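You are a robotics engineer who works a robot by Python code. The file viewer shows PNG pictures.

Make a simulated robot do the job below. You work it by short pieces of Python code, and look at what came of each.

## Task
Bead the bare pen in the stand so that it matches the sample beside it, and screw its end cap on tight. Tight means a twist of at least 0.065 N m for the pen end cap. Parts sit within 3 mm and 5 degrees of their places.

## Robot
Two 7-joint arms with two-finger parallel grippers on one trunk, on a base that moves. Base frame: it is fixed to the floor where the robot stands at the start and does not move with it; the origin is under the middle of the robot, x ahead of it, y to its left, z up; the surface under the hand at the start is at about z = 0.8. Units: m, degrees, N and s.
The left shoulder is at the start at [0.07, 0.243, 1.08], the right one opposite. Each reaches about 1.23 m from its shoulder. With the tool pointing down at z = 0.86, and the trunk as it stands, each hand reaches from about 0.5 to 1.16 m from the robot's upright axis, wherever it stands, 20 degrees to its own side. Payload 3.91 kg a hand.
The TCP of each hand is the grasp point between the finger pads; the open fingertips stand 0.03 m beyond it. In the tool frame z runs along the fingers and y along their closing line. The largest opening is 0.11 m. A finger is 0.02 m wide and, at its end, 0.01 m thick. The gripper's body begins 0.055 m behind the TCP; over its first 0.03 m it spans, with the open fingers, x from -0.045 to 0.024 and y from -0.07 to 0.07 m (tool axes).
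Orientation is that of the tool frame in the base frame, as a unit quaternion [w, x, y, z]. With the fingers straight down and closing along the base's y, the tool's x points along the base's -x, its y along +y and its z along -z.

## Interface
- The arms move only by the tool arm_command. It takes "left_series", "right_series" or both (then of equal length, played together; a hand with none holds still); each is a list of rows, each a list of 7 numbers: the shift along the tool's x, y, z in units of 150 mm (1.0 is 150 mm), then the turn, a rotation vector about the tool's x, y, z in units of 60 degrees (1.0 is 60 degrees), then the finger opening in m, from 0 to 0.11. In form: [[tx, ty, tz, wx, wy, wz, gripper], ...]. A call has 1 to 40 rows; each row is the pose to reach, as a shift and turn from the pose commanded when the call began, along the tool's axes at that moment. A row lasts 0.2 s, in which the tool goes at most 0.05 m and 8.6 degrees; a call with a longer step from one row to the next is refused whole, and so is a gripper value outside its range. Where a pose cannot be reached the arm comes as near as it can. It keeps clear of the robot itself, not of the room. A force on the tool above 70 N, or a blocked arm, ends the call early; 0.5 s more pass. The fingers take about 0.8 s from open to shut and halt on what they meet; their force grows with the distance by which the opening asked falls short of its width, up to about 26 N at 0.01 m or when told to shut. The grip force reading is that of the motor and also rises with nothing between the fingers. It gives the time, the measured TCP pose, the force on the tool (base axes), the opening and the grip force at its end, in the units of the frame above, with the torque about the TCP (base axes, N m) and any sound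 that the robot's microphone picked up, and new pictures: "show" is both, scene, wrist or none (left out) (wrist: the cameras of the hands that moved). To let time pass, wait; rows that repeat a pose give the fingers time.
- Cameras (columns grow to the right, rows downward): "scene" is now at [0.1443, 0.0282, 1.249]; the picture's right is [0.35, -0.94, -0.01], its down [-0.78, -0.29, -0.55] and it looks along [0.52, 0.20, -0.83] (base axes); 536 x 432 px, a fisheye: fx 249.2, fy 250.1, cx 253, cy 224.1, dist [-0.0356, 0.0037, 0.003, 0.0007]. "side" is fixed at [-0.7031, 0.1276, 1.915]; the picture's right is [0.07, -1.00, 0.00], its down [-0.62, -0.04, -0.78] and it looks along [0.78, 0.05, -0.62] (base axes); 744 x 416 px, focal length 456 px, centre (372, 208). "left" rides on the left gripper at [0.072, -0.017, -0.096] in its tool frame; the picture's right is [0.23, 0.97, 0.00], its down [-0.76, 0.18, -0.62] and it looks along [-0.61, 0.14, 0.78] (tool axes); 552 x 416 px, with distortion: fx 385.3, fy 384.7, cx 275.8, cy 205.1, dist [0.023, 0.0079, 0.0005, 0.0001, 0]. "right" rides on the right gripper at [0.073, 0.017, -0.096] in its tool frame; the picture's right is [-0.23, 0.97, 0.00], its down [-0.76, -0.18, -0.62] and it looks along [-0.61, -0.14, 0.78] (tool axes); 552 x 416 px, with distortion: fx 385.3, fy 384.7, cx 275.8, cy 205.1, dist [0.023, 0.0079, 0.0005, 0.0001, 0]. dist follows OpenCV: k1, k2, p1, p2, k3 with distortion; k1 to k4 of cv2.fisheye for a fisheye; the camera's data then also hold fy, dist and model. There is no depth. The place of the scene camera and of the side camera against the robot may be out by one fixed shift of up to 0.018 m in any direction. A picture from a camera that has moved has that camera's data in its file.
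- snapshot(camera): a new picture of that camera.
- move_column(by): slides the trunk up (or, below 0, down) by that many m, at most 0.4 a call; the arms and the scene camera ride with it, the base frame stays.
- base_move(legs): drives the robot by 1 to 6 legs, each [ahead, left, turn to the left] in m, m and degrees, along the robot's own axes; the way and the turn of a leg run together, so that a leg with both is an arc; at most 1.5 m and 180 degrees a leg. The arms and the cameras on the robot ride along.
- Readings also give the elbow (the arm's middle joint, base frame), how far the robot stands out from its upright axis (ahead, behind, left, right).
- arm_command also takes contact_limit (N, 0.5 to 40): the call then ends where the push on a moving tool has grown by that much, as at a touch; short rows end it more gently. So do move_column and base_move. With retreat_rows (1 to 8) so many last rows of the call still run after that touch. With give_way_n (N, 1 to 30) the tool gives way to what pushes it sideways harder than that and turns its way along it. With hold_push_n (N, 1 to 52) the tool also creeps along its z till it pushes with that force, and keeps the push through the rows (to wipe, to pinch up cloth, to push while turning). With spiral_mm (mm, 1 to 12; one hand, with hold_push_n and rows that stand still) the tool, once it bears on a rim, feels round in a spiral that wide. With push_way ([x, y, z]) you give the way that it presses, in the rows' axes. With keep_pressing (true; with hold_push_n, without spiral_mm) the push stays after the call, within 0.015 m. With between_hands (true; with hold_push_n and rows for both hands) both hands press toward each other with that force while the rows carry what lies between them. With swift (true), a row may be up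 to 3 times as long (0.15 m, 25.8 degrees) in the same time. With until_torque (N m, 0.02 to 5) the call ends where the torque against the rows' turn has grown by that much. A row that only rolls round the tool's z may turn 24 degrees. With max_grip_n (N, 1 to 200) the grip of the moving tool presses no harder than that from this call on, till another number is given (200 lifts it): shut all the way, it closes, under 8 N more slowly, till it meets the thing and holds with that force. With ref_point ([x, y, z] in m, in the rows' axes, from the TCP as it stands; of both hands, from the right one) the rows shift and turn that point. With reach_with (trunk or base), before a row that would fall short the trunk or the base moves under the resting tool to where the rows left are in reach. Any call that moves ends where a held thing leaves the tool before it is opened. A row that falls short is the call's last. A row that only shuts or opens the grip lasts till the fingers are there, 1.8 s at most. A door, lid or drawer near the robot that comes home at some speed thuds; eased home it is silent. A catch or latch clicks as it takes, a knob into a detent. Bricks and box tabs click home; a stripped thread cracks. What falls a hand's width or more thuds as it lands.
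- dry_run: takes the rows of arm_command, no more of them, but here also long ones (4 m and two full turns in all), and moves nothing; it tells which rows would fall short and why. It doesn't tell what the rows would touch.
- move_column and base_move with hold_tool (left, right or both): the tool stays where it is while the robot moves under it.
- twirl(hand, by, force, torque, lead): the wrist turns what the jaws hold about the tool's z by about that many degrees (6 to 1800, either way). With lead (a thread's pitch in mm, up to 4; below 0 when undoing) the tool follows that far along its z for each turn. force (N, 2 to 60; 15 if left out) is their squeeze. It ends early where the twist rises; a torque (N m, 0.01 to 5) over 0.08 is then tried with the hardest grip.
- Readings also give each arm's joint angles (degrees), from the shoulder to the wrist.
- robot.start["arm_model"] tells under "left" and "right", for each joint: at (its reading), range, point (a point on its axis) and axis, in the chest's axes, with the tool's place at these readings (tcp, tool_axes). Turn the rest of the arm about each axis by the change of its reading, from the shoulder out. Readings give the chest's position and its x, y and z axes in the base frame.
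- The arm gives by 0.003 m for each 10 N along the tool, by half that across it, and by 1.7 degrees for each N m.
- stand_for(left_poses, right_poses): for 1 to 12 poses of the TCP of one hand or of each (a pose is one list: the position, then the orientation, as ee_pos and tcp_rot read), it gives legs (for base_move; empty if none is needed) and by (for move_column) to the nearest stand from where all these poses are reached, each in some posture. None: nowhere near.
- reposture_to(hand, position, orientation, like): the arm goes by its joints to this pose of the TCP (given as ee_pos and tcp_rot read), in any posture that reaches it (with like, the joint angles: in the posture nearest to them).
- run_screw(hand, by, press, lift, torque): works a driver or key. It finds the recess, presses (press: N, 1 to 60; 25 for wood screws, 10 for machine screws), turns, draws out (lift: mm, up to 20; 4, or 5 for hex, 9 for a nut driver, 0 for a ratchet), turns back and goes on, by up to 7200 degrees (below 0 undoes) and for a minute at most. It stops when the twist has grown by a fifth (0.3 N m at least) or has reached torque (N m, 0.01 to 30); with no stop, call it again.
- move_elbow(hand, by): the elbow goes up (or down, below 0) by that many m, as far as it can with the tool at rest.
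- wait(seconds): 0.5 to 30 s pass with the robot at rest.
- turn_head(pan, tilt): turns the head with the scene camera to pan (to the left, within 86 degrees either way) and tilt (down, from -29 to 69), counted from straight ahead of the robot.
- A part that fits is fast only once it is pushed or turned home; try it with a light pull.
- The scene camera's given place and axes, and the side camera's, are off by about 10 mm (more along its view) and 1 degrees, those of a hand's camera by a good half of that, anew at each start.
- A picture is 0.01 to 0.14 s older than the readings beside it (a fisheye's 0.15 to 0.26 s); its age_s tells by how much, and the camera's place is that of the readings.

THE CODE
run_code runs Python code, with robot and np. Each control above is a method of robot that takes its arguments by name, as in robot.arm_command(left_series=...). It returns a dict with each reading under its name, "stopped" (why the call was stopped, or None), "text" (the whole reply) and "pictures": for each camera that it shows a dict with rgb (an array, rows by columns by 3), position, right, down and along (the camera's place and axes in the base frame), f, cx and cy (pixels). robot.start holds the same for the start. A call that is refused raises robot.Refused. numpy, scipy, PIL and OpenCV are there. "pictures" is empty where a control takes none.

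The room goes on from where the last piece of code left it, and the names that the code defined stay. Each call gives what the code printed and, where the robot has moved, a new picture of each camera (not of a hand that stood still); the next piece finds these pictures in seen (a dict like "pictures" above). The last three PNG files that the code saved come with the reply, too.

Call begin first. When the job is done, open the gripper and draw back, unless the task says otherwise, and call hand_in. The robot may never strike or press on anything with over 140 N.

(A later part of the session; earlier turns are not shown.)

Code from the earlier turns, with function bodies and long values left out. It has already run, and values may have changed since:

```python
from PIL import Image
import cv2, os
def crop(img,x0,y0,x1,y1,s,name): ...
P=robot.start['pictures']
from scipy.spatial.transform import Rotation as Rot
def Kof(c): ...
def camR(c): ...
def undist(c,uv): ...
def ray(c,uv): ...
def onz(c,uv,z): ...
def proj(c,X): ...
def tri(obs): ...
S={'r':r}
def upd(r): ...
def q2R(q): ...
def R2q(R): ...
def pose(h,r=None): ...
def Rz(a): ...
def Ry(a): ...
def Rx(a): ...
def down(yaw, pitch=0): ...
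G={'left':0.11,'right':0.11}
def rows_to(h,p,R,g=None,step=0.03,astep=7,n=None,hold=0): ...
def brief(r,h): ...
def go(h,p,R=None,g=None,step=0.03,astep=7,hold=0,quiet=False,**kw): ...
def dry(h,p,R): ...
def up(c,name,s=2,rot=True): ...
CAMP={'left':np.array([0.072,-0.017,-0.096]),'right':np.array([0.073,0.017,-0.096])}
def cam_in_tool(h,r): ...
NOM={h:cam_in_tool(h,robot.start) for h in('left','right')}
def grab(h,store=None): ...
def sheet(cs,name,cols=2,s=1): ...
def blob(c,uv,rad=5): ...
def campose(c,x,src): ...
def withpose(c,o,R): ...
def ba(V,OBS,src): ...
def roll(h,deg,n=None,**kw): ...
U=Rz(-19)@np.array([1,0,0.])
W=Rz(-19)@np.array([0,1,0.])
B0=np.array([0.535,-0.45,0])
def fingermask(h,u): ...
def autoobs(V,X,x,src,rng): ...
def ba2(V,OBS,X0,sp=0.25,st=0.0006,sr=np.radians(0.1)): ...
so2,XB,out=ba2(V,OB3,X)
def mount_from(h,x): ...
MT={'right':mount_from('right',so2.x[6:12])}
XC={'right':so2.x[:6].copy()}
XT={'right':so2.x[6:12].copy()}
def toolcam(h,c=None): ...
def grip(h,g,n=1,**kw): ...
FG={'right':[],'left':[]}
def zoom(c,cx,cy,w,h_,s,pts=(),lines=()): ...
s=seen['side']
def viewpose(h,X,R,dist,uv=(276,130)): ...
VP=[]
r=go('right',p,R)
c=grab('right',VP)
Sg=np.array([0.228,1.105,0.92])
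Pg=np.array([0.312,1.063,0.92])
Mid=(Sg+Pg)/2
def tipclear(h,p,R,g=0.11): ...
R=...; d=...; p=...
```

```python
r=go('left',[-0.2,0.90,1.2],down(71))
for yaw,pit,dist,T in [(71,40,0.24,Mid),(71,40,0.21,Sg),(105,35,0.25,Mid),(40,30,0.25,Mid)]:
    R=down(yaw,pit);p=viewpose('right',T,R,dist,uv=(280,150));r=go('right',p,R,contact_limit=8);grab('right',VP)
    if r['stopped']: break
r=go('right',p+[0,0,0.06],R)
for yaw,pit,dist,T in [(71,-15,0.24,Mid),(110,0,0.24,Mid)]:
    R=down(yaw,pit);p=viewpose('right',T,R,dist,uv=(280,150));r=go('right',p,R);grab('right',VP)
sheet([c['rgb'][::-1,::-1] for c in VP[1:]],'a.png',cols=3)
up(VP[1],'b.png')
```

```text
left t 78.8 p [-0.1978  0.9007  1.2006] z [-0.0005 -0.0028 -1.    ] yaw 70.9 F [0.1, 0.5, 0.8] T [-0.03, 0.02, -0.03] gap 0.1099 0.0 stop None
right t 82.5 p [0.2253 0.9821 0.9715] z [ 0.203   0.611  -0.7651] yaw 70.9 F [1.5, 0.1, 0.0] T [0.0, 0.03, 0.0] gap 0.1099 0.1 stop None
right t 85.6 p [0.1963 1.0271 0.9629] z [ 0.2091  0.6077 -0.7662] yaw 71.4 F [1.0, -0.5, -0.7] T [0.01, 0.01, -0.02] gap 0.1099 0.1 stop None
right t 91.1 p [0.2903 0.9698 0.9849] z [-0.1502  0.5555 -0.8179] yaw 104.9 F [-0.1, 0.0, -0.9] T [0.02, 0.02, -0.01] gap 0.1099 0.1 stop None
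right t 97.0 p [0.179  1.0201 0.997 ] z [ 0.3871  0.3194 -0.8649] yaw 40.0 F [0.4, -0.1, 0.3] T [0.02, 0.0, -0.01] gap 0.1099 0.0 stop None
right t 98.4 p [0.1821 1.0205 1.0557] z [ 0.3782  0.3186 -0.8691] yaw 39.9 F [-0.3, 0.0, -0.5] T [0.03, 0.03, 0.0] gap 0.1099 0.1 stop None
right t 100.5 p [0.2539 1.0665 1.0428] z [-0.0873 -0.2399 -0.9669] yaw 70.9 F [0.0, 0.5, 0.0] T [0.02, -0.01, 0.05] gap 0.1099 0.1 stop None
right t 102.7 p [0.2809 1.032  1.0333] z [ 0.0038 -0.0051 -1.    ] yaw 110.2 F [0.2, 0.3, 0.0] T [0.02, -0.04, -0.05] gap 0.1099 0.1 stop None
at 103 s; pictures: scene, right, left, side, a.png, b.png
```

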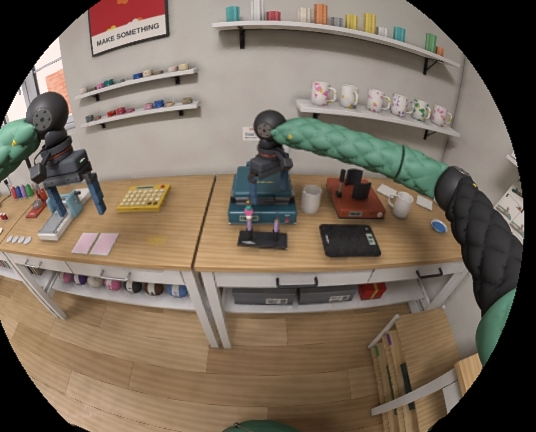

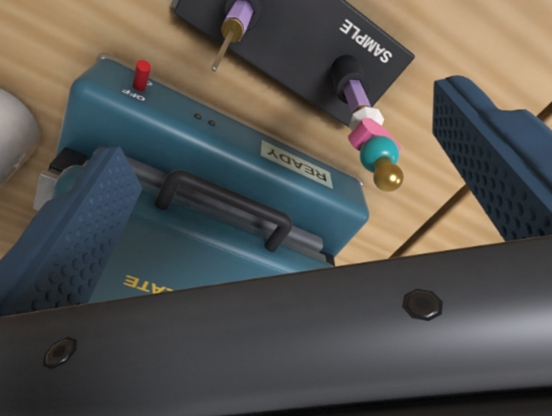

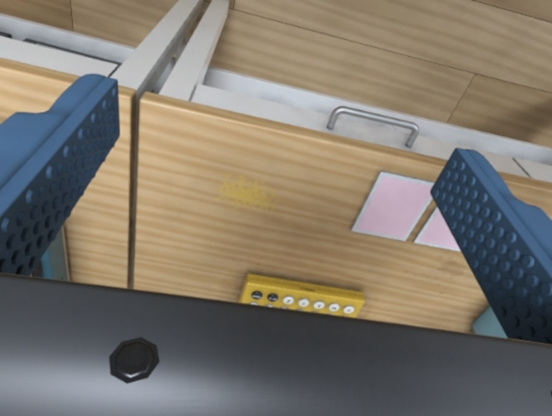

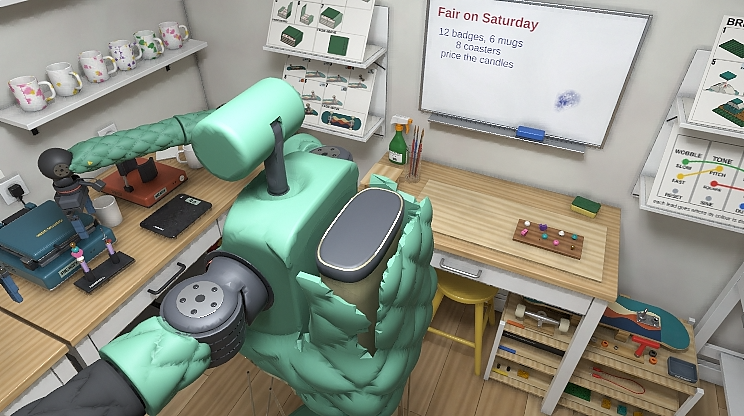

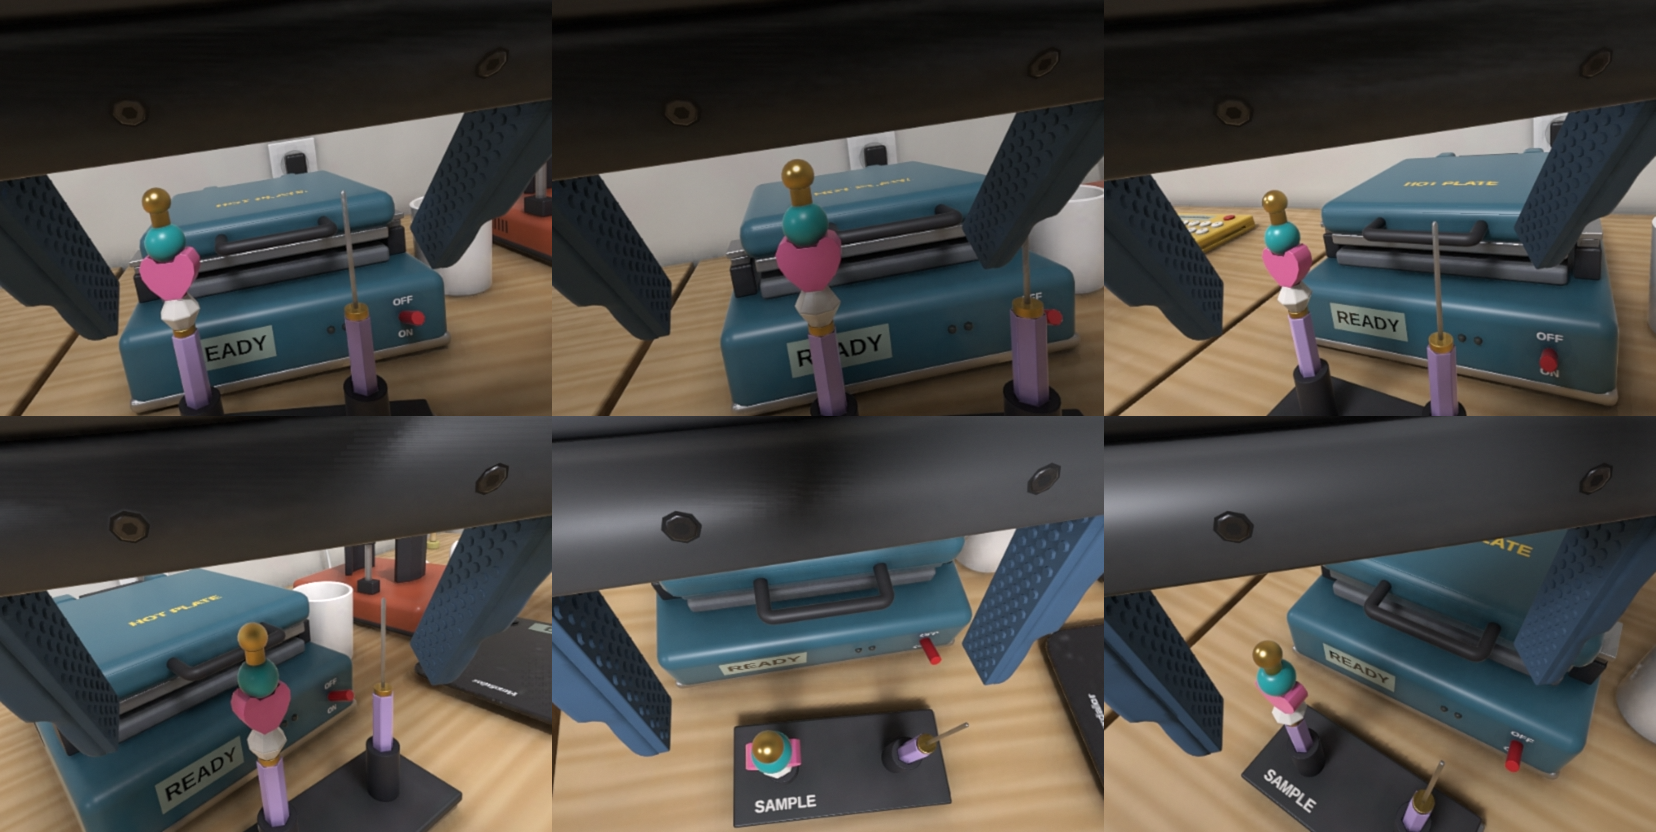

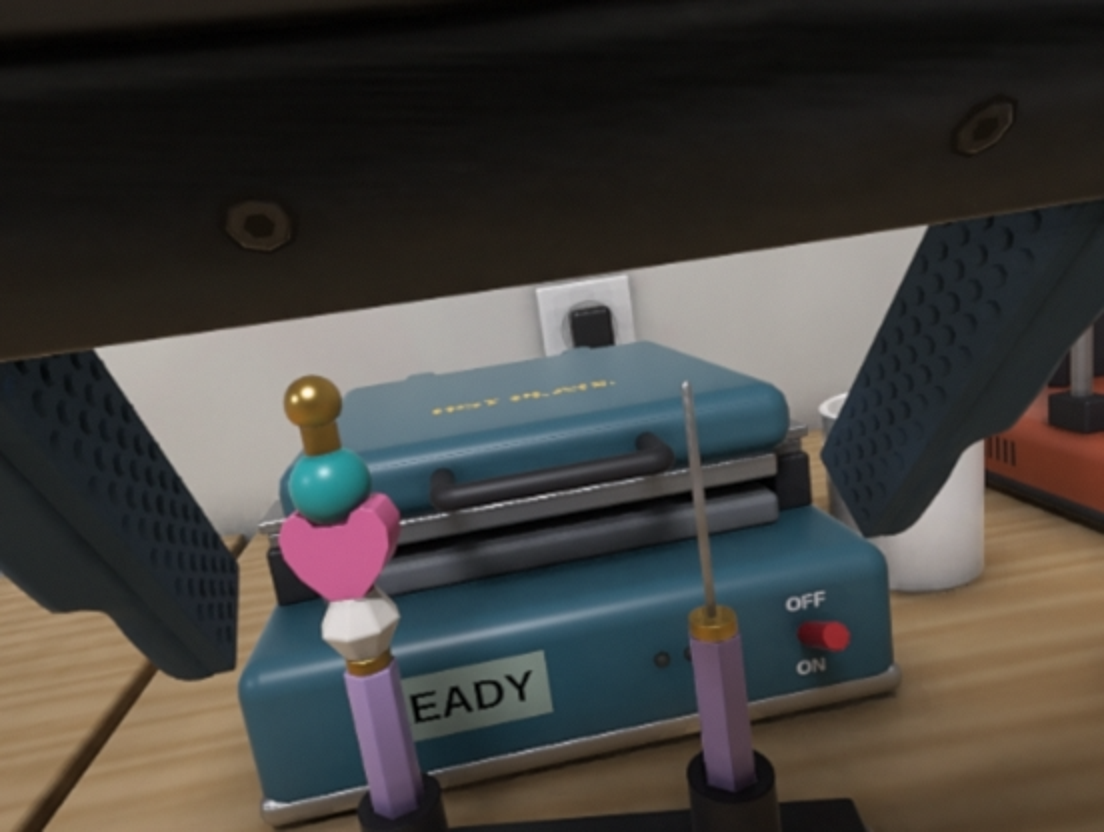

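```python
sheet([zoom(P['side'],95,265,120,90,6),zoom(seen['side'],95,265,120,90,6)],'a.png')
def cal(c,src='both'):
    h=c['h']
    o1,R1=campose(c,XC[h],'cam');o2,R2=campose(c,XT[h],'tcp')
    R=R1@Rot.from_rotvec(0.5*Rot.from_matrix(R1.T@R2).as_rotvec()).as_matrix()
    return withpose(c,(o1+o2)/2,R)
def rot180(x,y,i=0,cols=3): return (551-(x-552*(i%cols)),415-(y-416*(i//cols)))
capuv=[(361,163)]+[rot180(*u,i) for i,u in enumerate([(156,201),(797,174),(1274,202),(253,637),(767,746),(1267,655)])]
tipuv=[(208,159)]+[rot180(*u,i) if u else None for i,u in enumerate([(343,191),None,(1435,222),(384,599),(968,724),(1442,762)])]
CV=[cal(c) for c in VP]
for name,uvs in(('cap',capuv),('tip',tipuv)):
    for i in range(6):
        j=i+1
        if uvs[i] is None: continue
        if uvs[j] is None: j+=1
        print(name,i,j,tri([(CV[i],uvs[i]),(CV[j],uvs[j])]))
```

```text
cap 0 1 (array([0.207 , 1.0713, 0.975 ]), [0.0003307488781332278, 0.0003307488781332714])
cap 1 2 (array([0.2075, 1.0721, 0.9748]), [8.396126442921739e-05, 8.396126442920892e-05])
cap 2 3 (array([0.2128, 1.0828, 0.9705]), [0.0029918457138853848, 0.002991845713885086])
cap 3 4 (array([0.2224, 1.0601, 0.9739]), [0.0006126309321820085, 0.0006126309321819697])
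cap 4 5 (array([0.222 , 1.0598, 0.9748]), [5.275822447474667e-05, 5.2758224474687196e-05])
cap 5 6 (array([0.222 , 1.0599, 0.9739]), [8.373658867527504e-05, 8.373658867516494e-05])
tip 0 1 (array([0.2833, 1.0244, 0.9677]), [0.00017932178086683314, 0.00017932178086677296])
tip 1 3 (array([0.3091, 1.0564, 0.9572]), [0.002921854667409318, 0.002921854667409178])
tip 3 4 (array([0.3084, 1.0217, 0.9666]), [6.362249353860512e-05, 6.362249353866112e-05])
tip 4 5 (array([0.3082, 1.0213, 0.9669]), [0.00034754249702930796, 0.00034754249702897603])
tip 5 6 (array([0.3075, 1.0213, 0.9692]), [0.0002377094172611415, 0.00023770941726123694])
at 103 s; pictures: a.png
```

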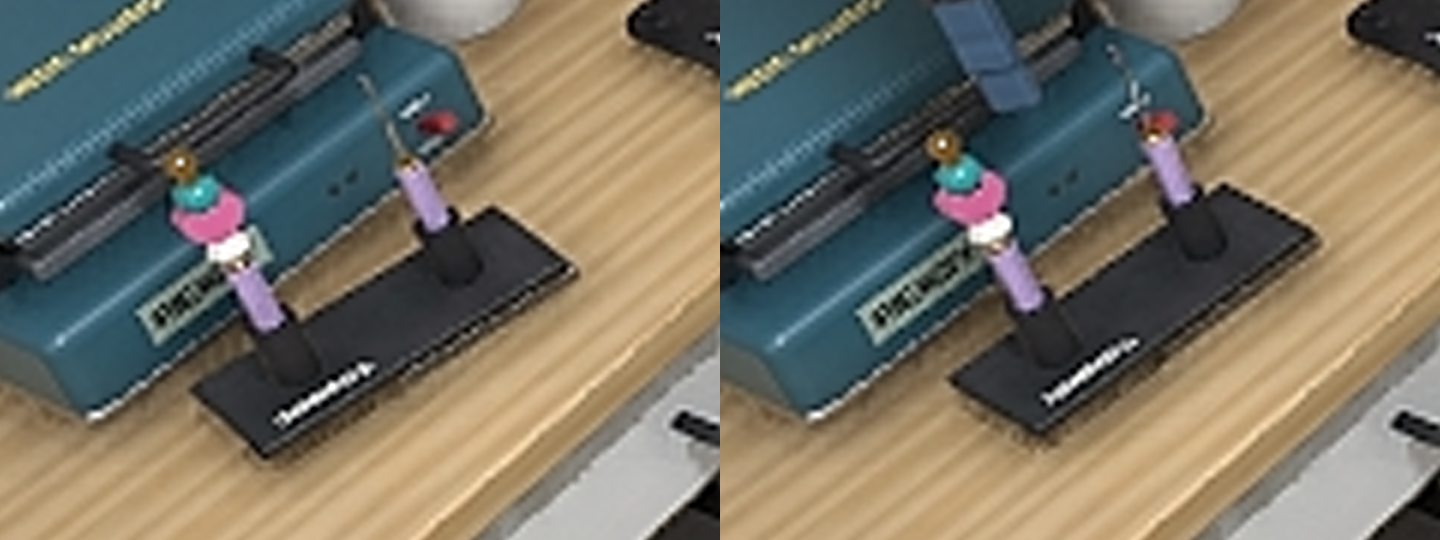

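```python
def ortho(c,X,w,h_,res=0.0001,marks=True):
    # resample onto a vertical plane through X that faces the camera
    d=np.array(X)-c['position'];d[2]=0;d/=np.linalg.norm(d);e=np.array([d[1],-d[0],0])
    a=np.arange(-w/2,w/2,res);b=np.arange(h_/2,-h_/2,-res)
    A,Bb=np.meshgrid(a,b);pts=np.array(X)+A[...,None]*e+Bb[...,None]*np.array([0,0,1.])
    uv=proj(c,pts.reshape(-1,3)).reshape(A.shape+(2,)).astype(np.float32)
    t=cv2.remap(c['rgb'],uv[...,0],uv[...,1],cv2.INTER_CUBIC)
    if marks:
        for z in np.arange(np.ceil((X[2]-h_/2)*200)/200,X[2]+h_/2,0.005):
            y=int(round((X[2]+h_/2-z)/res));cv2.line(t,(0,y),(12,y),(255,255,0),1)
            if round(z*200)%2==0: cv2.putText(t,'%.0f'%(z*1000),(14,y+4),0,0.4,(255,255,0))
        for k in range(-20,21):
            x=int(round((w/2+k*0.005)/res));cv2.line(t,(x,0),(x,14 if k else 30),(255,255,0),1);cv2.line(t,(x,t.shape[0]),(x,t.shape[0]-(14 if k else 30)),(255,255,0),1)
    return t
def top(c,X,w,res=0.0001,yaw=0,marks=True):
    e1=Rz(yaw)@np.array([1,0,0.]);e2=Rz(yaw)@np.array([0,1,0.])
    a=np.arange(-w/2,w/2,res);A,Bb=np.meshgrid(a,-a);pts=np.array(X)+A[...,None]*e1+Bb[...,None]*e2
    uv=proj(c,pts.reshape(-1,3)).reshape(A.shape+(2,)).astype(np.float32)
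    t=cv2.remap(c['rgb'],uv[...,0],uv[...,1],cv2.INTER_CUBIC)
    if marks:
        n=t.shape[0]
        for k in range(-40,41):
            x=int(round((w/2+k*0.005)/res));l=10 if k else 25
            cv2.line(t,(x,0),(x,l),(255,255,0),1);cv2.line(t,(0,x),(l,x),(255,255,0),1)
        cv2.circle(t,(n//2,n//2),1,(255,255,0),-1)
    return t
sheet([ortho(CV[1],[0.2072,1.0716,0.92],0.045,0.14,0.00015),ortho(CV[2],[0.2072,1.0716,0.92],0.045,0.14,0.00015),ortho(CV[1],[0.2833,1.0244,0.92],0.045,0.14,0.00015),ortho(CV[3],[0.3083,1.0215,0.92],0.045,0.14,0.00015),ortho(CV[4],[0.3083,1.0215,0.92],0.045,0.14,0.00015)],'a.png',cols=5)
sheet([top(CV[5],[0.222,1.06,0.936],0.06,0.0001,-24),top(CV[5],[0.265,1.04,0.808],0.21,0.00035,-24)],'b.png')
```

```text
at 103 s; pictures: a.png, b.png
```

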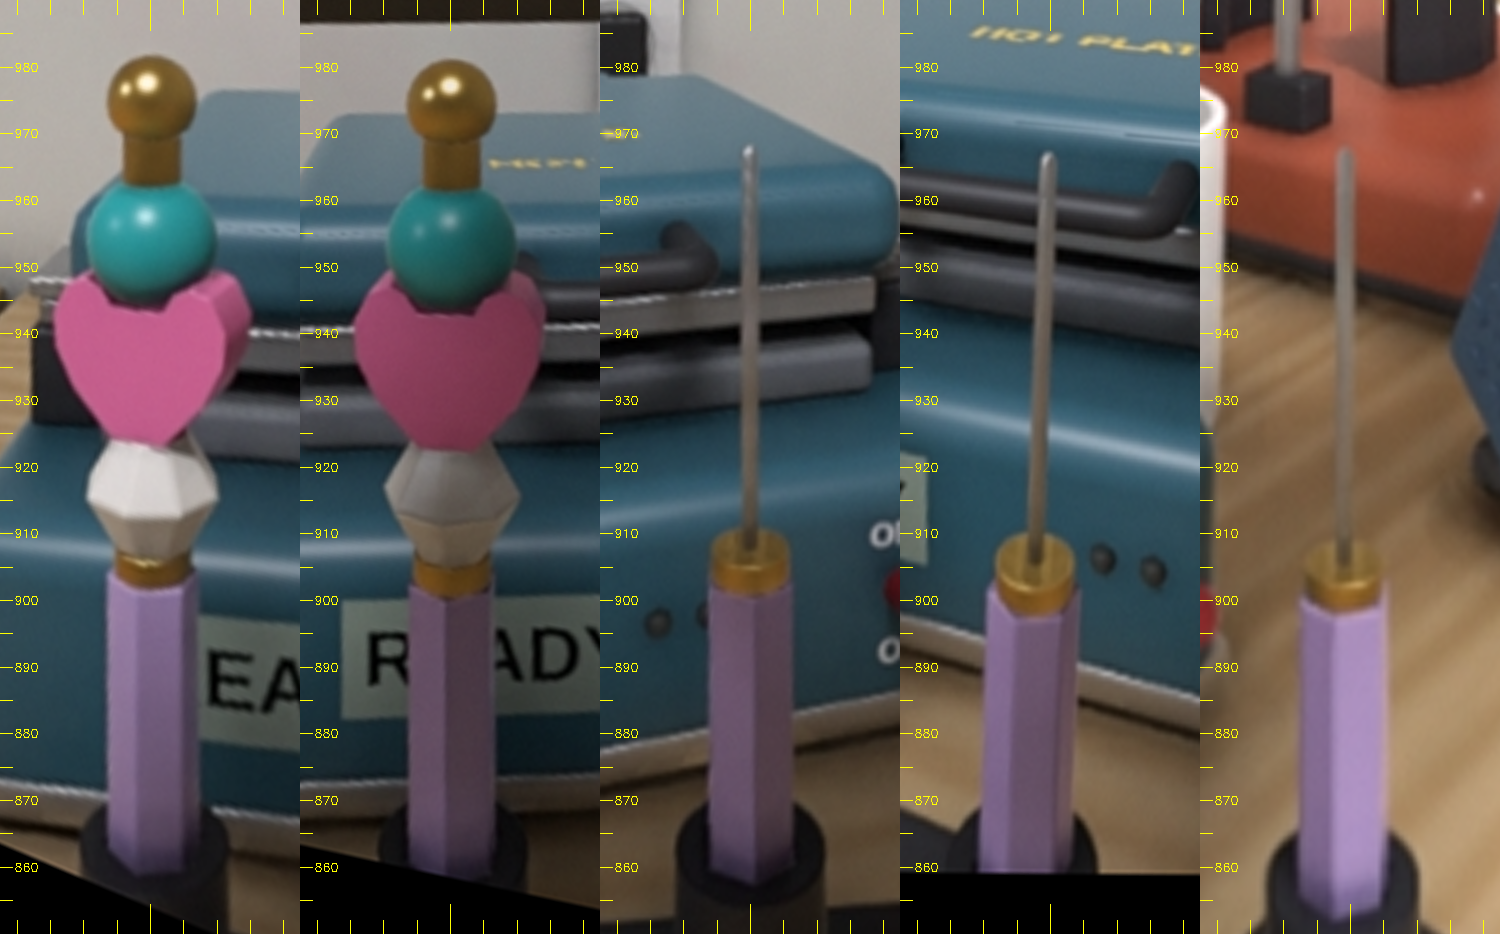

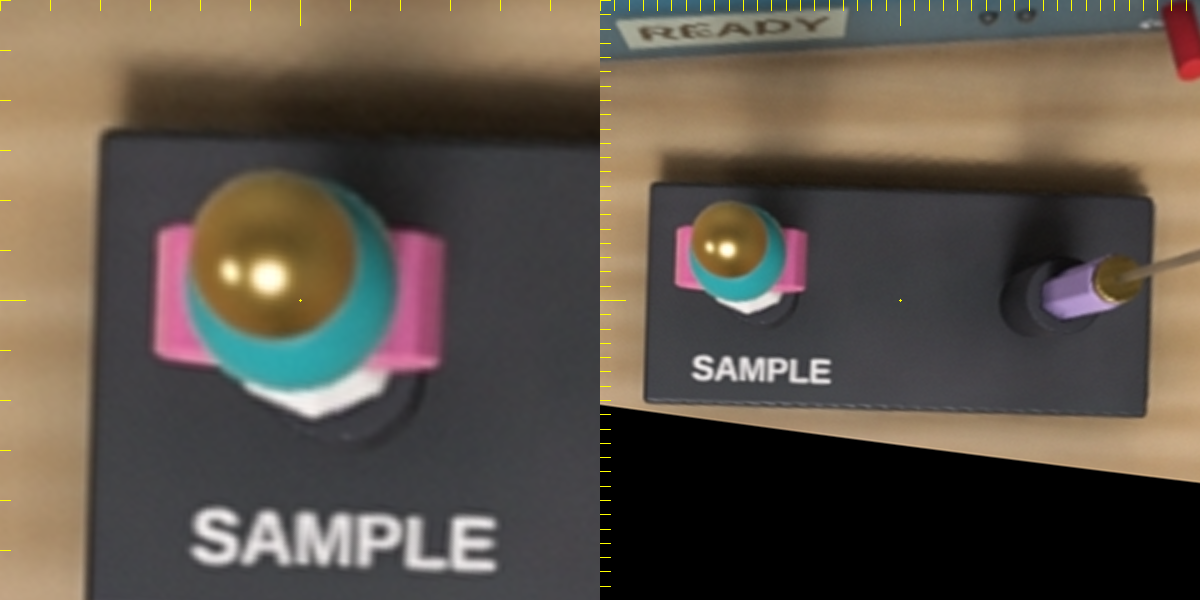

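```python
def T2(i,a,j,b): return tri([(CV[i],rot180(*a,i-1)),(CV[j],rot180(*b,j-1))])
def uv_(X): return np.round([X@U,X@W,X[2]],3)
for n,a in dict(sw=(5,(936,658),6,(1513,764)),hl=(5,(764,615),6,(1373,607)),hr=(5,(886,603),6,(1485,654)),lidL=(3,(1325,205),1,(160,222)),baseL=(5,(680,686),1,(136,406)),baseR=(3,(1610,399),6,(1556,777))).items():
    X_,e=T2(*a);print(n,uv_(X_),e)
print('pens',uv_(np.array([0.222,1.06,0.975])),uv_(np.array([0.308,1.0215,0.968])))
print('edge',[uv_(onz(VP[0],u,0.8)) for u in[(0,0)]])
Image.fromarray(top(CV[0],[0.26,1.12,0.80],0.5,0.0006,-19)).save('a.png')
c=seen['scene'];print([uv_(onz(c,u,0.8)) for u in[(200,265),(300,266),(400,262)]], uv_(onz(c,(287,249),0.808)),uv_(onz(CV[5],rot180(950,802,4),0.808)))
```

```text
sw [0.003 1.131 0.853] [8.098232161023129e-05, 8.098232161046519e-05]
hl [-0.127  1.167  0.916] [0.0016943515362792462, 0.0016943515362794106]
hr [-0.043  1.161  0.919] [0.0030939811398072786, 0.0030939811398072274]
lidL [-0.167  1.171  0.943] [0.0032647945416306927, 0.0032647945416305183]
baseL [-0.211  1.161  0.813] [0.0005963640071982942, 0.0005963640071984634]
baseR [0.042 1.155 0.811] [0.0014699146239977707, 0.0014699146239977726]
pens [-0.135  1.075  0.975] [-0.041  1.066  0.968]
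edge [array([0.095, 1.004, 0.8  ])]
[array([-0.294,  0.977,  0.8  ]), array([0.049, 0.973, 0.8  ]), array([0.458, 0.968, 0.8  ])] [0.01  1.047 0.808] [-0.007  1.022  0.808]
at 103 s; pictures: a.png
```

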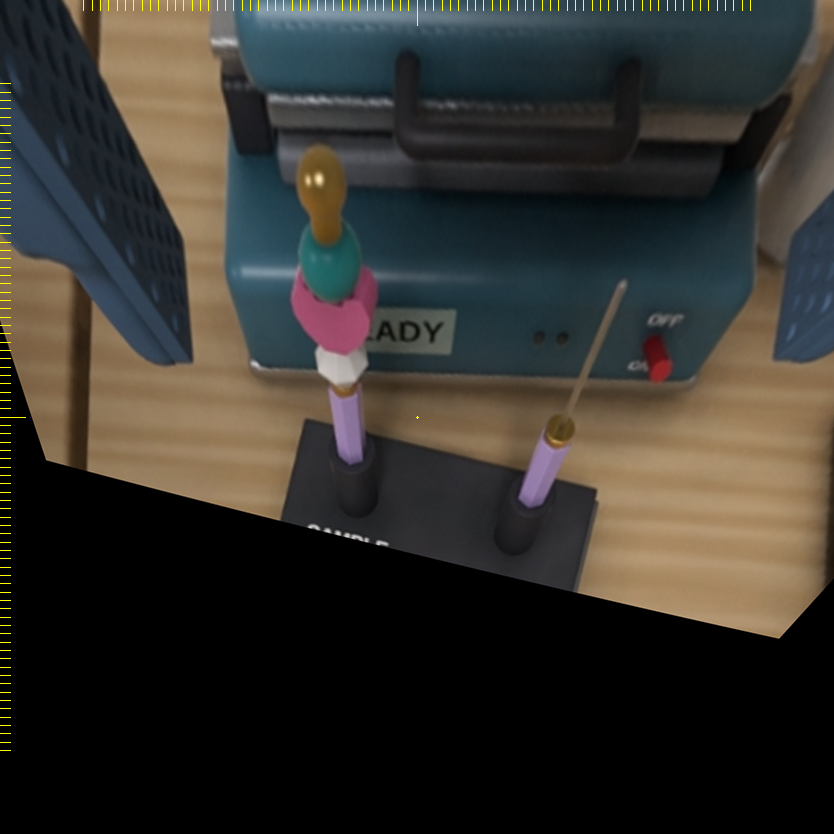

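```python
def boxpts(x0,x1,y0,y1,z0,z1,s=0.005):
    g=np.meshgrid(*[np.linspace(a,b,max(2,int((b-a)/s)+1)) for a,b in((x0,x1),(y0,y1),(z0,z1))]);p=np.stack([a.ravel() for a in g],1)
    m=(p[:,0]==x0)|(p[:,0]==x1)|(p[:,1]==y0)|(p[:,1]==y1)|(p[:,2]==z0)|(p[:,2]==z1);return p[m]
def handpts(h,g):
    L=[]
    for s in(1,-1):
        L+=[boxpts(-0.011,0.011,g/2,g/2+0.012,0.012,0.03)*[1,s,1],boxpts(-0.013,0.013,g/2,g/2+0.026,-0.055,0.012)*[1,s,1]]
    yo=0.017 if h=='right' else -0.017
    L+=[boxpts(-0.045,0.028,-0.072,0.072,-0.13,-0.055,0.008),boxpts(0.03,0.10,yo-0.035,yo+0.035,-0.14,-0.078,0.008),boxpts(-0.045,0.045,-0.045,0.045,-0.25,-0.13,0.012)]
    return np.vstack(L)
PEN={'sample':(np.array([0.222,1.06]),0.015,0.982),'bare':(np.array([0.307,1.022]),0.008,0.969)}
BOX={'hot':(-0.22,0.05,1.145,1.45,0.8,0.955),'sw':(-0.01,0.015,1.125,1.16,0.84,0.87),'bench':(-1.5,0.75,0.945,1.5,0.0,0.80),'mug':(0.05,0.15,1.2,1.32,0.8,0.9),'desk':(0.48,0.95,-0.47,0.53,0,0.81),'board':(0.57,0.72,-0.38,-0.11,0.8,0.85),'wall':(0.86,1.2,-1,1.5,0,2)}
def clear1(h,p,R,g):
    Q=handpts(h,g)@R.T+p; o={}
    for n,(xy,rad,zt) in PEN.items():
        o[n]=np.hypot(np.maximum(np.linalg.norm(Q[:,:2]-xy,axis=1)-rad,0),np.maximum(Q[:,2]-zt,0)).min()
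    Qr=np.stack([Q@U,Q@W,Q[:,2]],1)
    for n,b in BOX.items():
        lo=np.array(b[0::2]);hi=np.array(b[1::2]);o[n]=np.linalg.norm(np.maximum(np.maximum(lo-Qr,Qr-hi),0),axis=1).min()
    return o
def clear(h,p,R,g=None,start=None):
    g=G[h] if g is None else g; p0,R0=start or pose(h); w=Rot.from_matrix(R0.T@R).as_rotvec(); o={}
    for t in np.linspace(0,1,25):
        for n,v in clear1(h,p0+(np.array(p)-p0)*t,R0@Rot.from_rotvec(w*t).as_matrix(),g).items(): o[n]=min(o.get(n,9),v)
    return {n:round(float(v),3) for n,v in o.items() if v<0.08}
def safe(h,p,R=None,margin=0.02,skip=(),**kw):
    if R is None: R=pose(h)[1]
    o=clear(h,p,R,max(G[h],kw.get('g') or 0))
    if any(v<margin for n,v in o.items() if n not in skip): raise RuntimeError('too near %s'%o)
    d=robot.dry_run(**{h+'_series':rows_to(h,p,R)})
    if 'every row is in reach' not in d['text']: raise RuntimeError(d['text'])
    return go(h,p,R,**kw)
from scipy.spatial import cKDTree
def handgap(pl,Rl,gl,pr,Rr,gr):
    return cKDTree(handpts('left',gl)@Rl.T+pl).query(handpts('right',gr)@Rr.T+pr)[0].min()
r=safe('right',[0.29,1.02,1.12],down(110))
r=safe('right',[0.46,0.85,1.12],down(30))
TIP=np.array([0.308,1.0215,0.968])
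for yaw,pit,dist in[(50,45,0.22),(35,45,0.22),(60,50,0.21)]:
    R=down(yaw,pit);p=viewpose('left',TIP-[0,0,0.01],R,dist,uv=(272,150));print(p,clear1('left',p,R,0.11));dry('left',p,R)
    print([handgap(p,R,0.11,np.array([0.308,1.0215,z]),down(-25),0.03) for z in(1.02,0.94)])
```

```text
right t 104.3 p [0.2899 1.0217 1.119 ] z [-0.0031  0.0095 -0.9999] yaw 110.2 F [0.6, -0.1, -0.6] T [0.0, 0.02, -0.02] gap 0.1099 0.0 stop None
right t 107.1 p [0.4592 0.8473 1.1221] z [ 0.0015 -0.0058 -1.    ] yaw 29.7 F [-0.2, 0.9, 1.3] T [0.03, 0.03, -0.01] gap 0.1099 0.1 stop None
[0.255  0.9458 0.9983] {'sample': np.float64(0.03400470093870635), 'bare': np.float64(0.07155542939121591), 'hot': np.float64(0.12036165792299698), 'sw': np.float64(0.18132840172848602), 'bench': np.float64(0.16928793687216515), 'mug': np.float64(0.23790897040189382), 'desk': np.float64(0.6495870656335031), 'board': np.float64(1.1318541693453414), 'wall': np.float64(0.8448973529407102)}
every row is in reach
[np.float64(0.023119694317235737), np.float64(0.011138150599775937)]
[0.2372 0.9621 0.9983] {'sample': np.float64(0.011702070912095198), 'bare': np.float64(0.07140121934499964), 'hot': np.float64(0.09978399379082371), 'sw': np.float64(0.17687063775111828), 'bench': np.float64(0.16928793687216515), 'mug': np.float64(0.24418989621189024), 'desk': np.float64(0.6708656013799295), 'board': np.float64(1.1865766649976308), 'wall': np.float64(0.8730459338970871)}
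every row is in reach
[np.float64(0.023835645207051108), np.float64(0.017547757037169258)]
[0.2713 0.944  0.9883] {'sample': np.float64(0.041793081577986474), 'bare': np.float64(0.0650613577545263), 'hot': np.float64(0.123829680868531), 'sw': np.float64(0.16487005558884316), 'bench': np.float64(0.16062969429780782), 'mug': np.float64(0.21842638650592885), 'desk': np.float64(0.6113305744661832), 'board': np.float64(1.0966599296097521), 'wall': np.float64(0.8279292910138194)}
every row is in reach
[np.float64(0.029883125263936265), np.float64(0.011648353048634489)]
at 107 s; pictures: scene, right, side
```

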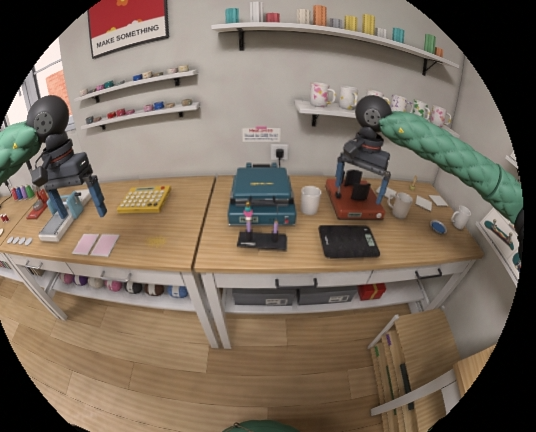

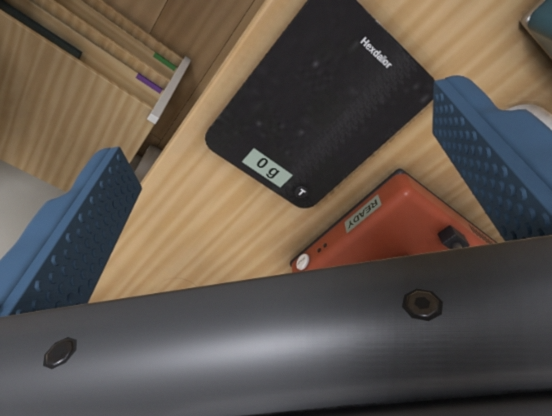

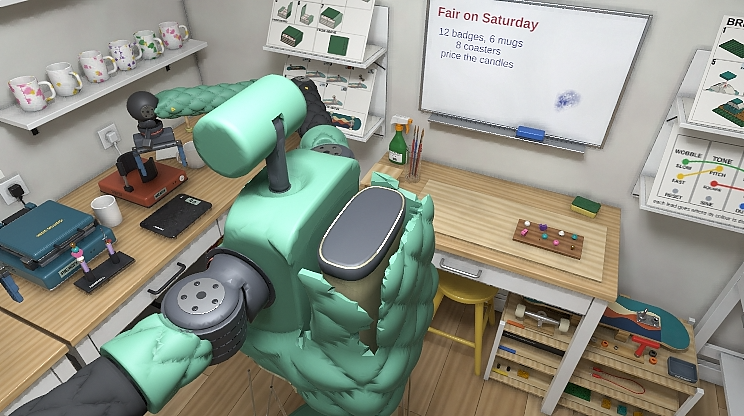

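```python
for yaw,pit,dist,row in[(50,60,0.25,110),(60,60,0.25,110),(60,70,0.25,90),(45,70,0.25,90)]:
    R=down(yaw,pit);p=viewpose('left',TIP-[0,0,0.012],R,dist,uv=(272,row));print(yaw,pit,p,'cam',p+R@CAMP['left'],{k:round(v,3) for k,v in clear1('left',p,R,0.11).items() if v<0.1});dry('left',p,R)
    print([handgap(p,R,0.11,np.array([0.308,1.0215,z]),down(-25),0.03) for z in(1.02,0.98,0.94)])
dry('right',[0.308,1.0215,1.05],down(-25))
```

```text
50 60 [0.2302 0.9193 0.9957] cam [0.1666 0.8171 0.9813] {'sample': np.float64(0.063)}
left hand would fall short: row 16 (row 16: joint 5 at its end (1 is at the shoulder); short by 0.014 m and 2.0 degrees; another posture of the arm reaches the last pose; with reach_with the robot looks for a place from which the rows are in reach)
[np.float64(0.07367602562463293), np.float64(0.058407573958210945), np.float64(0.037790976617720205)]
60 60 [0.2491 0.9073 0.9957] cam [0.2042 0.7956 0.9813] {'sample': np.float64(0.079)}
every row is in reach
[np.float64(0.06994905875229945), np.float64(0.054314049162282094), np.float64(0.031092268402932423)]
60 70 [0.2441 0.9036 0.9846] cam [0.2014 0.7957 0.9498] {'sample': np.float64(0.082)}
every row is in reach
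[np.float64(0.07698953735860482), np.float64(0.061357820467075455), np.float64(0.03658696209996263)]
45 70 [0.2157 0.9242 0.9846] cam [0.1466 0.831  0.9498] {'sample': np.float64(0.058)}
left hand would fall short: row 14, 15, 16 (row 14: joint 5 at its end (1 is at the shoulder); short by 0.013 m and 2.0 degrees; another posture of the arm reaches the last pose; with reach_with the robot looks for a place from which the rows are in reach)
[np.float64(0.07884174007602146), np.float64(0.06683489048068698), np.float64(0.045174398156474234)]
every row is in reach
at 107 s; pictures: scene, side
```

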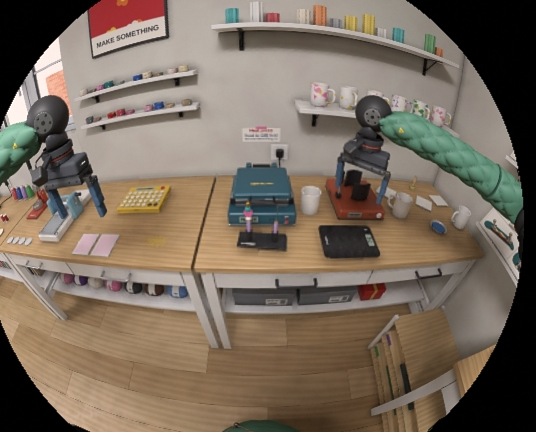

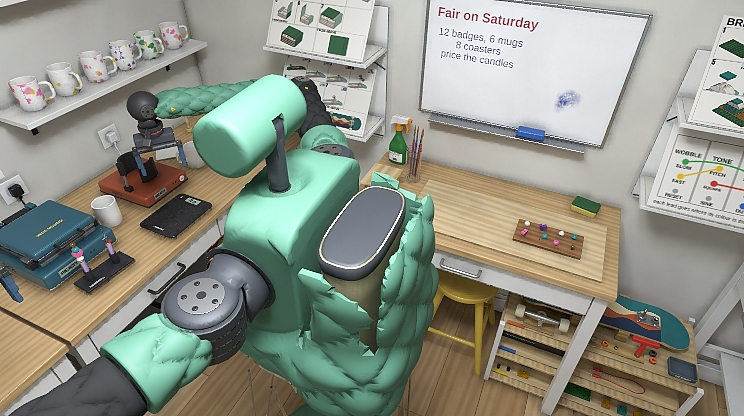

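```python
VL=[]
R=down(62,55);p=viewpose('left',TIP-[0,0,0.02],R,0.25,uv=(272,115));print(p)
r=safe('left',p-0.06*W+[0,0,0.06],R)
r=safe('left',p,R,margin=0.04);c=grab('left',VL);up(c,'a.png');print(r['left_joint angles'],r['left_elbow'])
OBSP=(p,R)
```

```text
[0.2553 0.9081 0.9958]
left t 111.4 p [0.2354 0.8535 1.0566] z [ 0.3769  0.7253 -0.576 ] yaw 62.1 F [0.3, -0.4, -0.5] T [-0.03, -0.01, 0.0] gap 0.1099 0.1 stop None
left t 112.7 p [0.2562 0.9068 0.9958] z [ 0.39    0.7235 -0.5696] yaw 62.1 F [-0.4, 0.5, -0.1] T [0.02, 0.0, -0.03] gap 0.1099 0.0 stop None
[80.7, 28.4, -98.7, 125.9, -160.4, 86.6, -85.2] [-0.2801, 0.961, 1.1681]
at 113 s; pictures: scene, left, side, a.png
```

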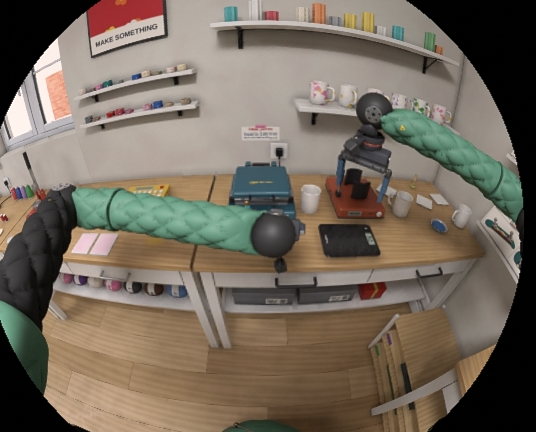

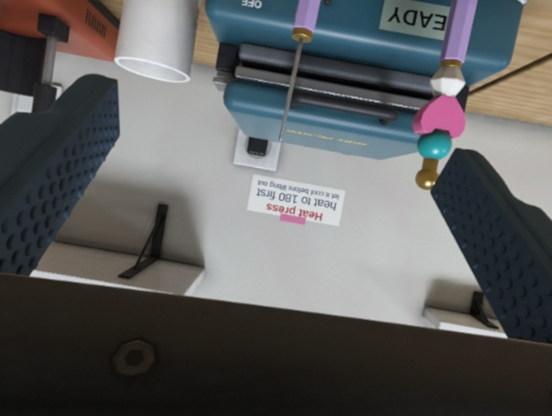

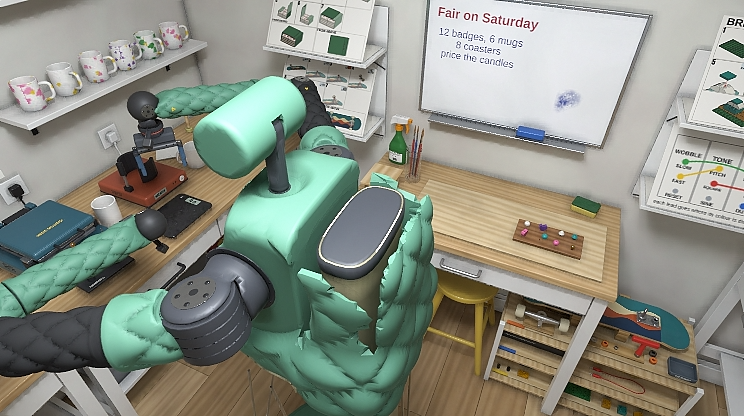

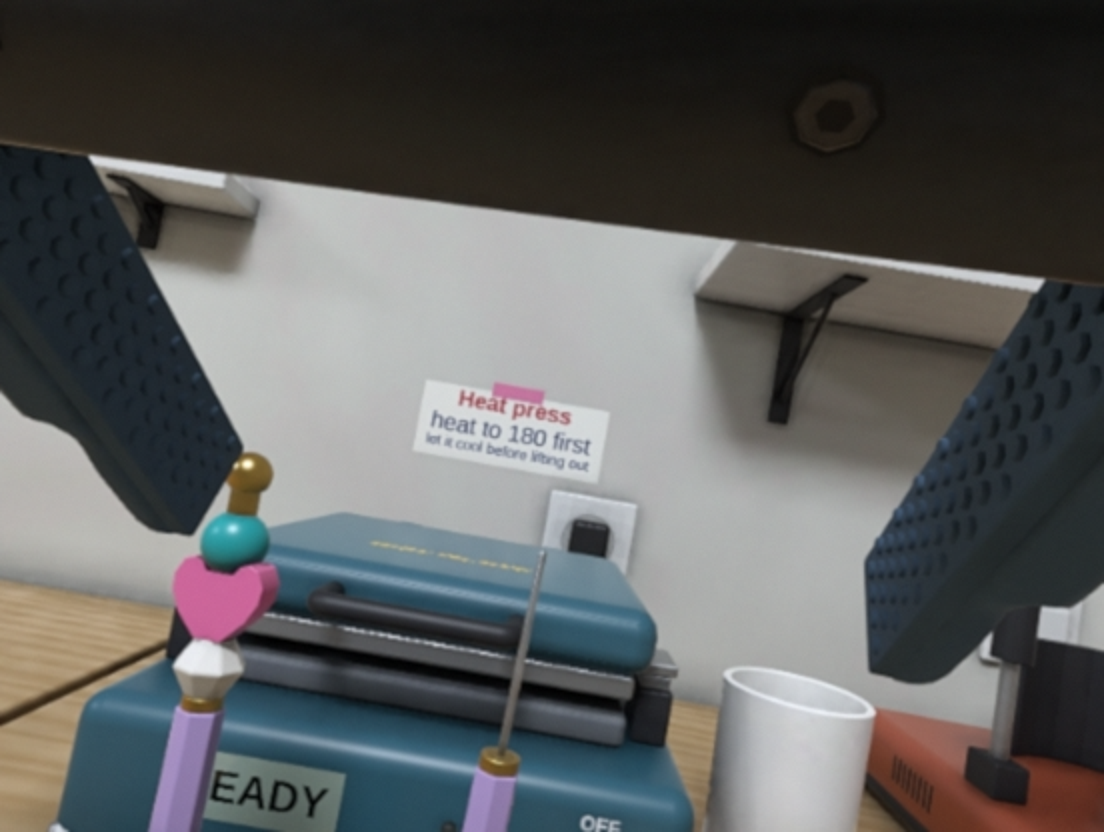

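```python
def loc(p):
    x,y,a=S['r']['robot x, y, heading']; return Rz(a)@np.array(p,float)+[x,y,0]
def head(): return S['r']['robot x, y, heading'][2]
r=safe('left',OBSP[0]-0.06*W+[0,0,0.08],OBSP[1])
r=safe('left',loc([0.6,0.25,1.17]),down(head()))
r=safe('right',loc([0.6,-0.25,1.17]),down(head()))
print(r['stands out'],r['left_elbow'],r['right_elbow'])
r=upd(robot.base_move(legs=[[0,0,-71]])); print(r['stopped'],r['robot x, y, heading'])
r=upd(robot.turn_head(pan=-80,tilt=20))
```

```text
left t 114.4 p [0.2351 0.851  1.076 ] z [ 0.3879  0.7196 -0.5759] yaw 62.2 F [1.2, -0.2, -0.5] T [0.0, -0.02, 0.03] gap 0.1099 0.0 stop None
left t 117.6 p [-0.0595  0.9292  1.1698] z [-0.0007  0.0044 -1.    ] yaw 71.0 F [-0.4, -0.4, 0.0] T [-0.06, -0.01, 0.01] gap 0.1099 0.1 stop None
right t 119.4 p [0.4117 0.7667 1.169 ] z [-0.0035  0.0049 -1.    ] yaw 70.8 F [0.7, -0.3, 0.8] T [0.03, 0.01, 0.0] gap 0.1099 0.1 stop None
[0.655, 0.27, 0.775, 0.775] [-0.5506, 0.8624, 1.2645] [0.7538, 0.4125, 1.2518]
None [-0.0139, 0.2831, -0.0]
at 125 s; pictures: scene, right, left, side
```

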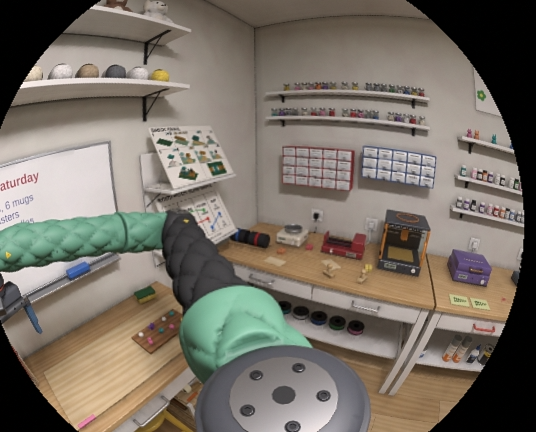

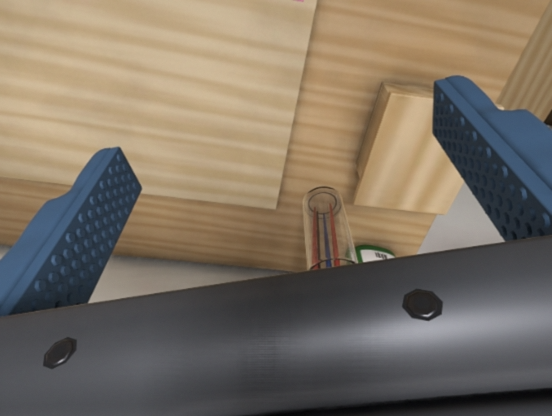

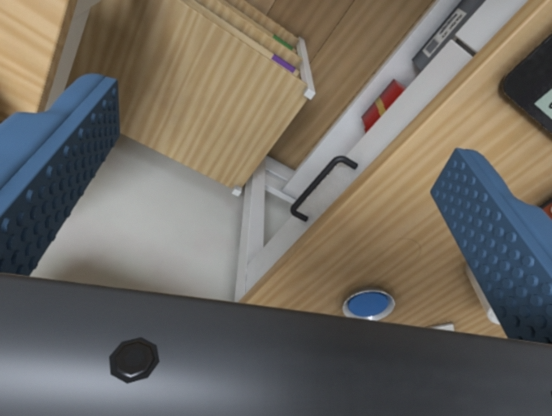

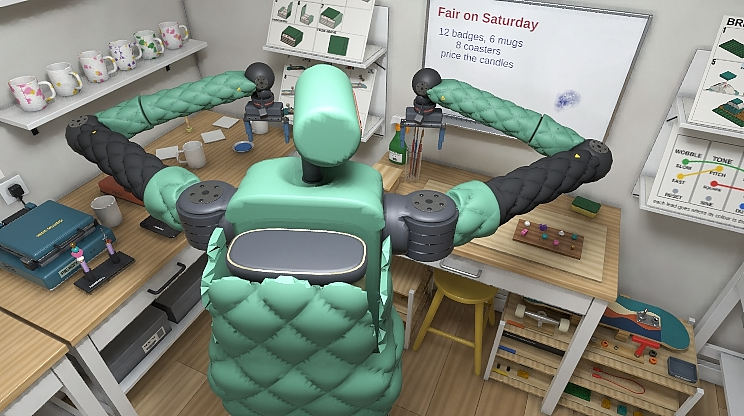

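```python
def drive(x,y,a):
    x0,y0,a0=S['r']['robot x, y, heading']; d=Rz(-a0)@np.array([x-x0,y-y0,0])
    legs=[]
    if np.hypot(d[0],d[1])>0.005: legs.append([float(d[0]),float(d[1]),0])
    if abs(a-a0)>0.3: legs.append([0,0,float(a-a0)])
    r=upd(robot.base_move(legs=legs)); print('drive',r['stopped'],r['robot x, y, heading']); return r
r=upd(robot.turn_head(pan=0,tilt=40))
r=drive(-0.05,0.08,-42)
r=safe('right',loc([0.5,-0.42,1.17]),down(head()))
VB=[]
r=safe('left',B0-0.08*U+[0,0,1.04],down(-19));grab('left',VB)
print(r['left_joint angles'],r['left_elbow'])
```

```text
drive None [-0.0607, 0.0814, -42.0]
right t 132.9 p [ 0.0267 -0.5667  1.1698] z [ 0.0052  0.0023 -1.    ] yaw -42.1 F [0.3, 0.9, 0.1] T [0.0, 0.01, -0.02] gap 0.1099 0.1 stop None
left t 135.8 p [ 0.4597 -0.4242  1.0399] z [ 0.0066  0.003  -1.    ] yaw -18.9 F [0.5, 0.1, -1.3] T [-0.02, 0.0, 0.03] gap 0.1099 0.1 stop None
[84.7, 26.7, -85.2, 104.8, -94.5, 93.5, -79.2] [0.6695, 0.0374, 1.2088]
at 136 s; pictures: scene, right, left, side
```

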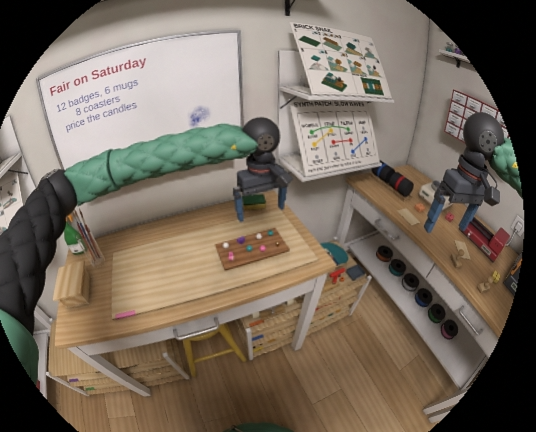

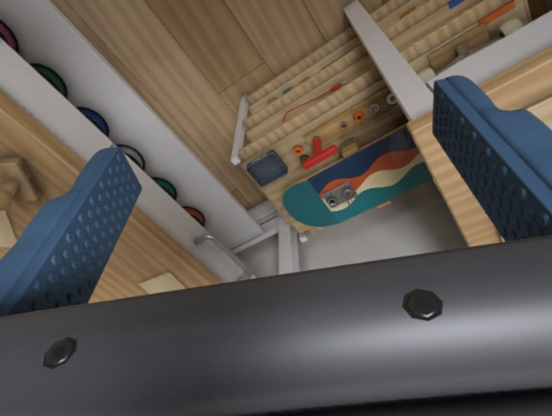

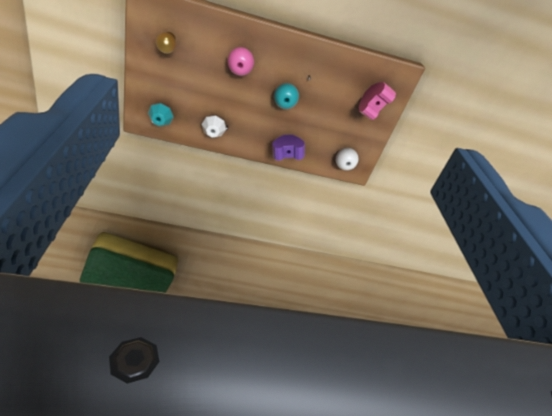

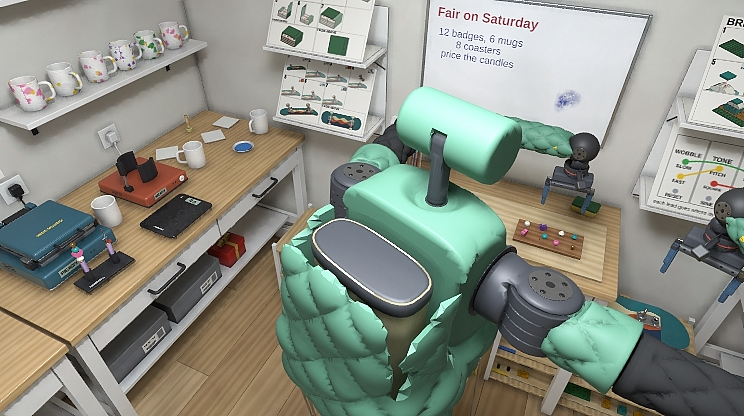

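```python
seq=[(-19,-0.05,0.05,0.95,0),(-19,-0.05,-0.05,0.95,0),(-70,-0.04,0.06,0.97,0),(-40,0.0,0.02,0.97,-20),(-19,-0.09,0.0,0.95,20),(25,-0.04,-0.04,0.96,0),(70,0.0,-0.07,0.96,0),(70,0.02,-0.02,1.0,0),(115,0.03,-0.04,0.96,0),(160,0.03,0.0,0.98,0),(160,0.01,0.03,0.94,0),(110,0.0,0.0,0.95,0),(40,0.0,0.0,0.95,0),(-19,-0.03,0.0,0.97,0)]
for yaw,du,dv,z,pit in seq:
    r=safe('left',B0+U*du+W*dv+[0,0,z],down(yaw,pit),quiet=True,margin=0.04); grab('left',VB)
print(r['left_joint angles'],r['left_elbow'])
for g in(0.06,0.022,0.0,0.11):
    r=grip('left',g,3); grab('left',FG['left'])
c=VB[0]
for n,u in dict(pr=(241,64),tr=(287,100),tf=(159,117),wf=(212,130),pu=(289,152),wr=(348,164),ph=(378,102)).items(): print(n,proj(c,XB[n])[0],u)
```

```text
[81.2, 27.1, -87.7, 98.9, -98.6, 89.1, -85.6] [0.6663, 0.0419, 1.1736]
pr [238.5118  72.3914] (241, 64)
tr [282.6075 106.3042] (287, 100)
tf [159.5208 122.5957] (159, 117)
wf [211.4782 134.6634] (212, 130)
pu [284.0834 155.6288] (289, 152)
wr [341.396  167.8025] (348, 164)
ph [369.453  110.6669] (378, 102)
at 174 s; pictures: scene, left, side
```

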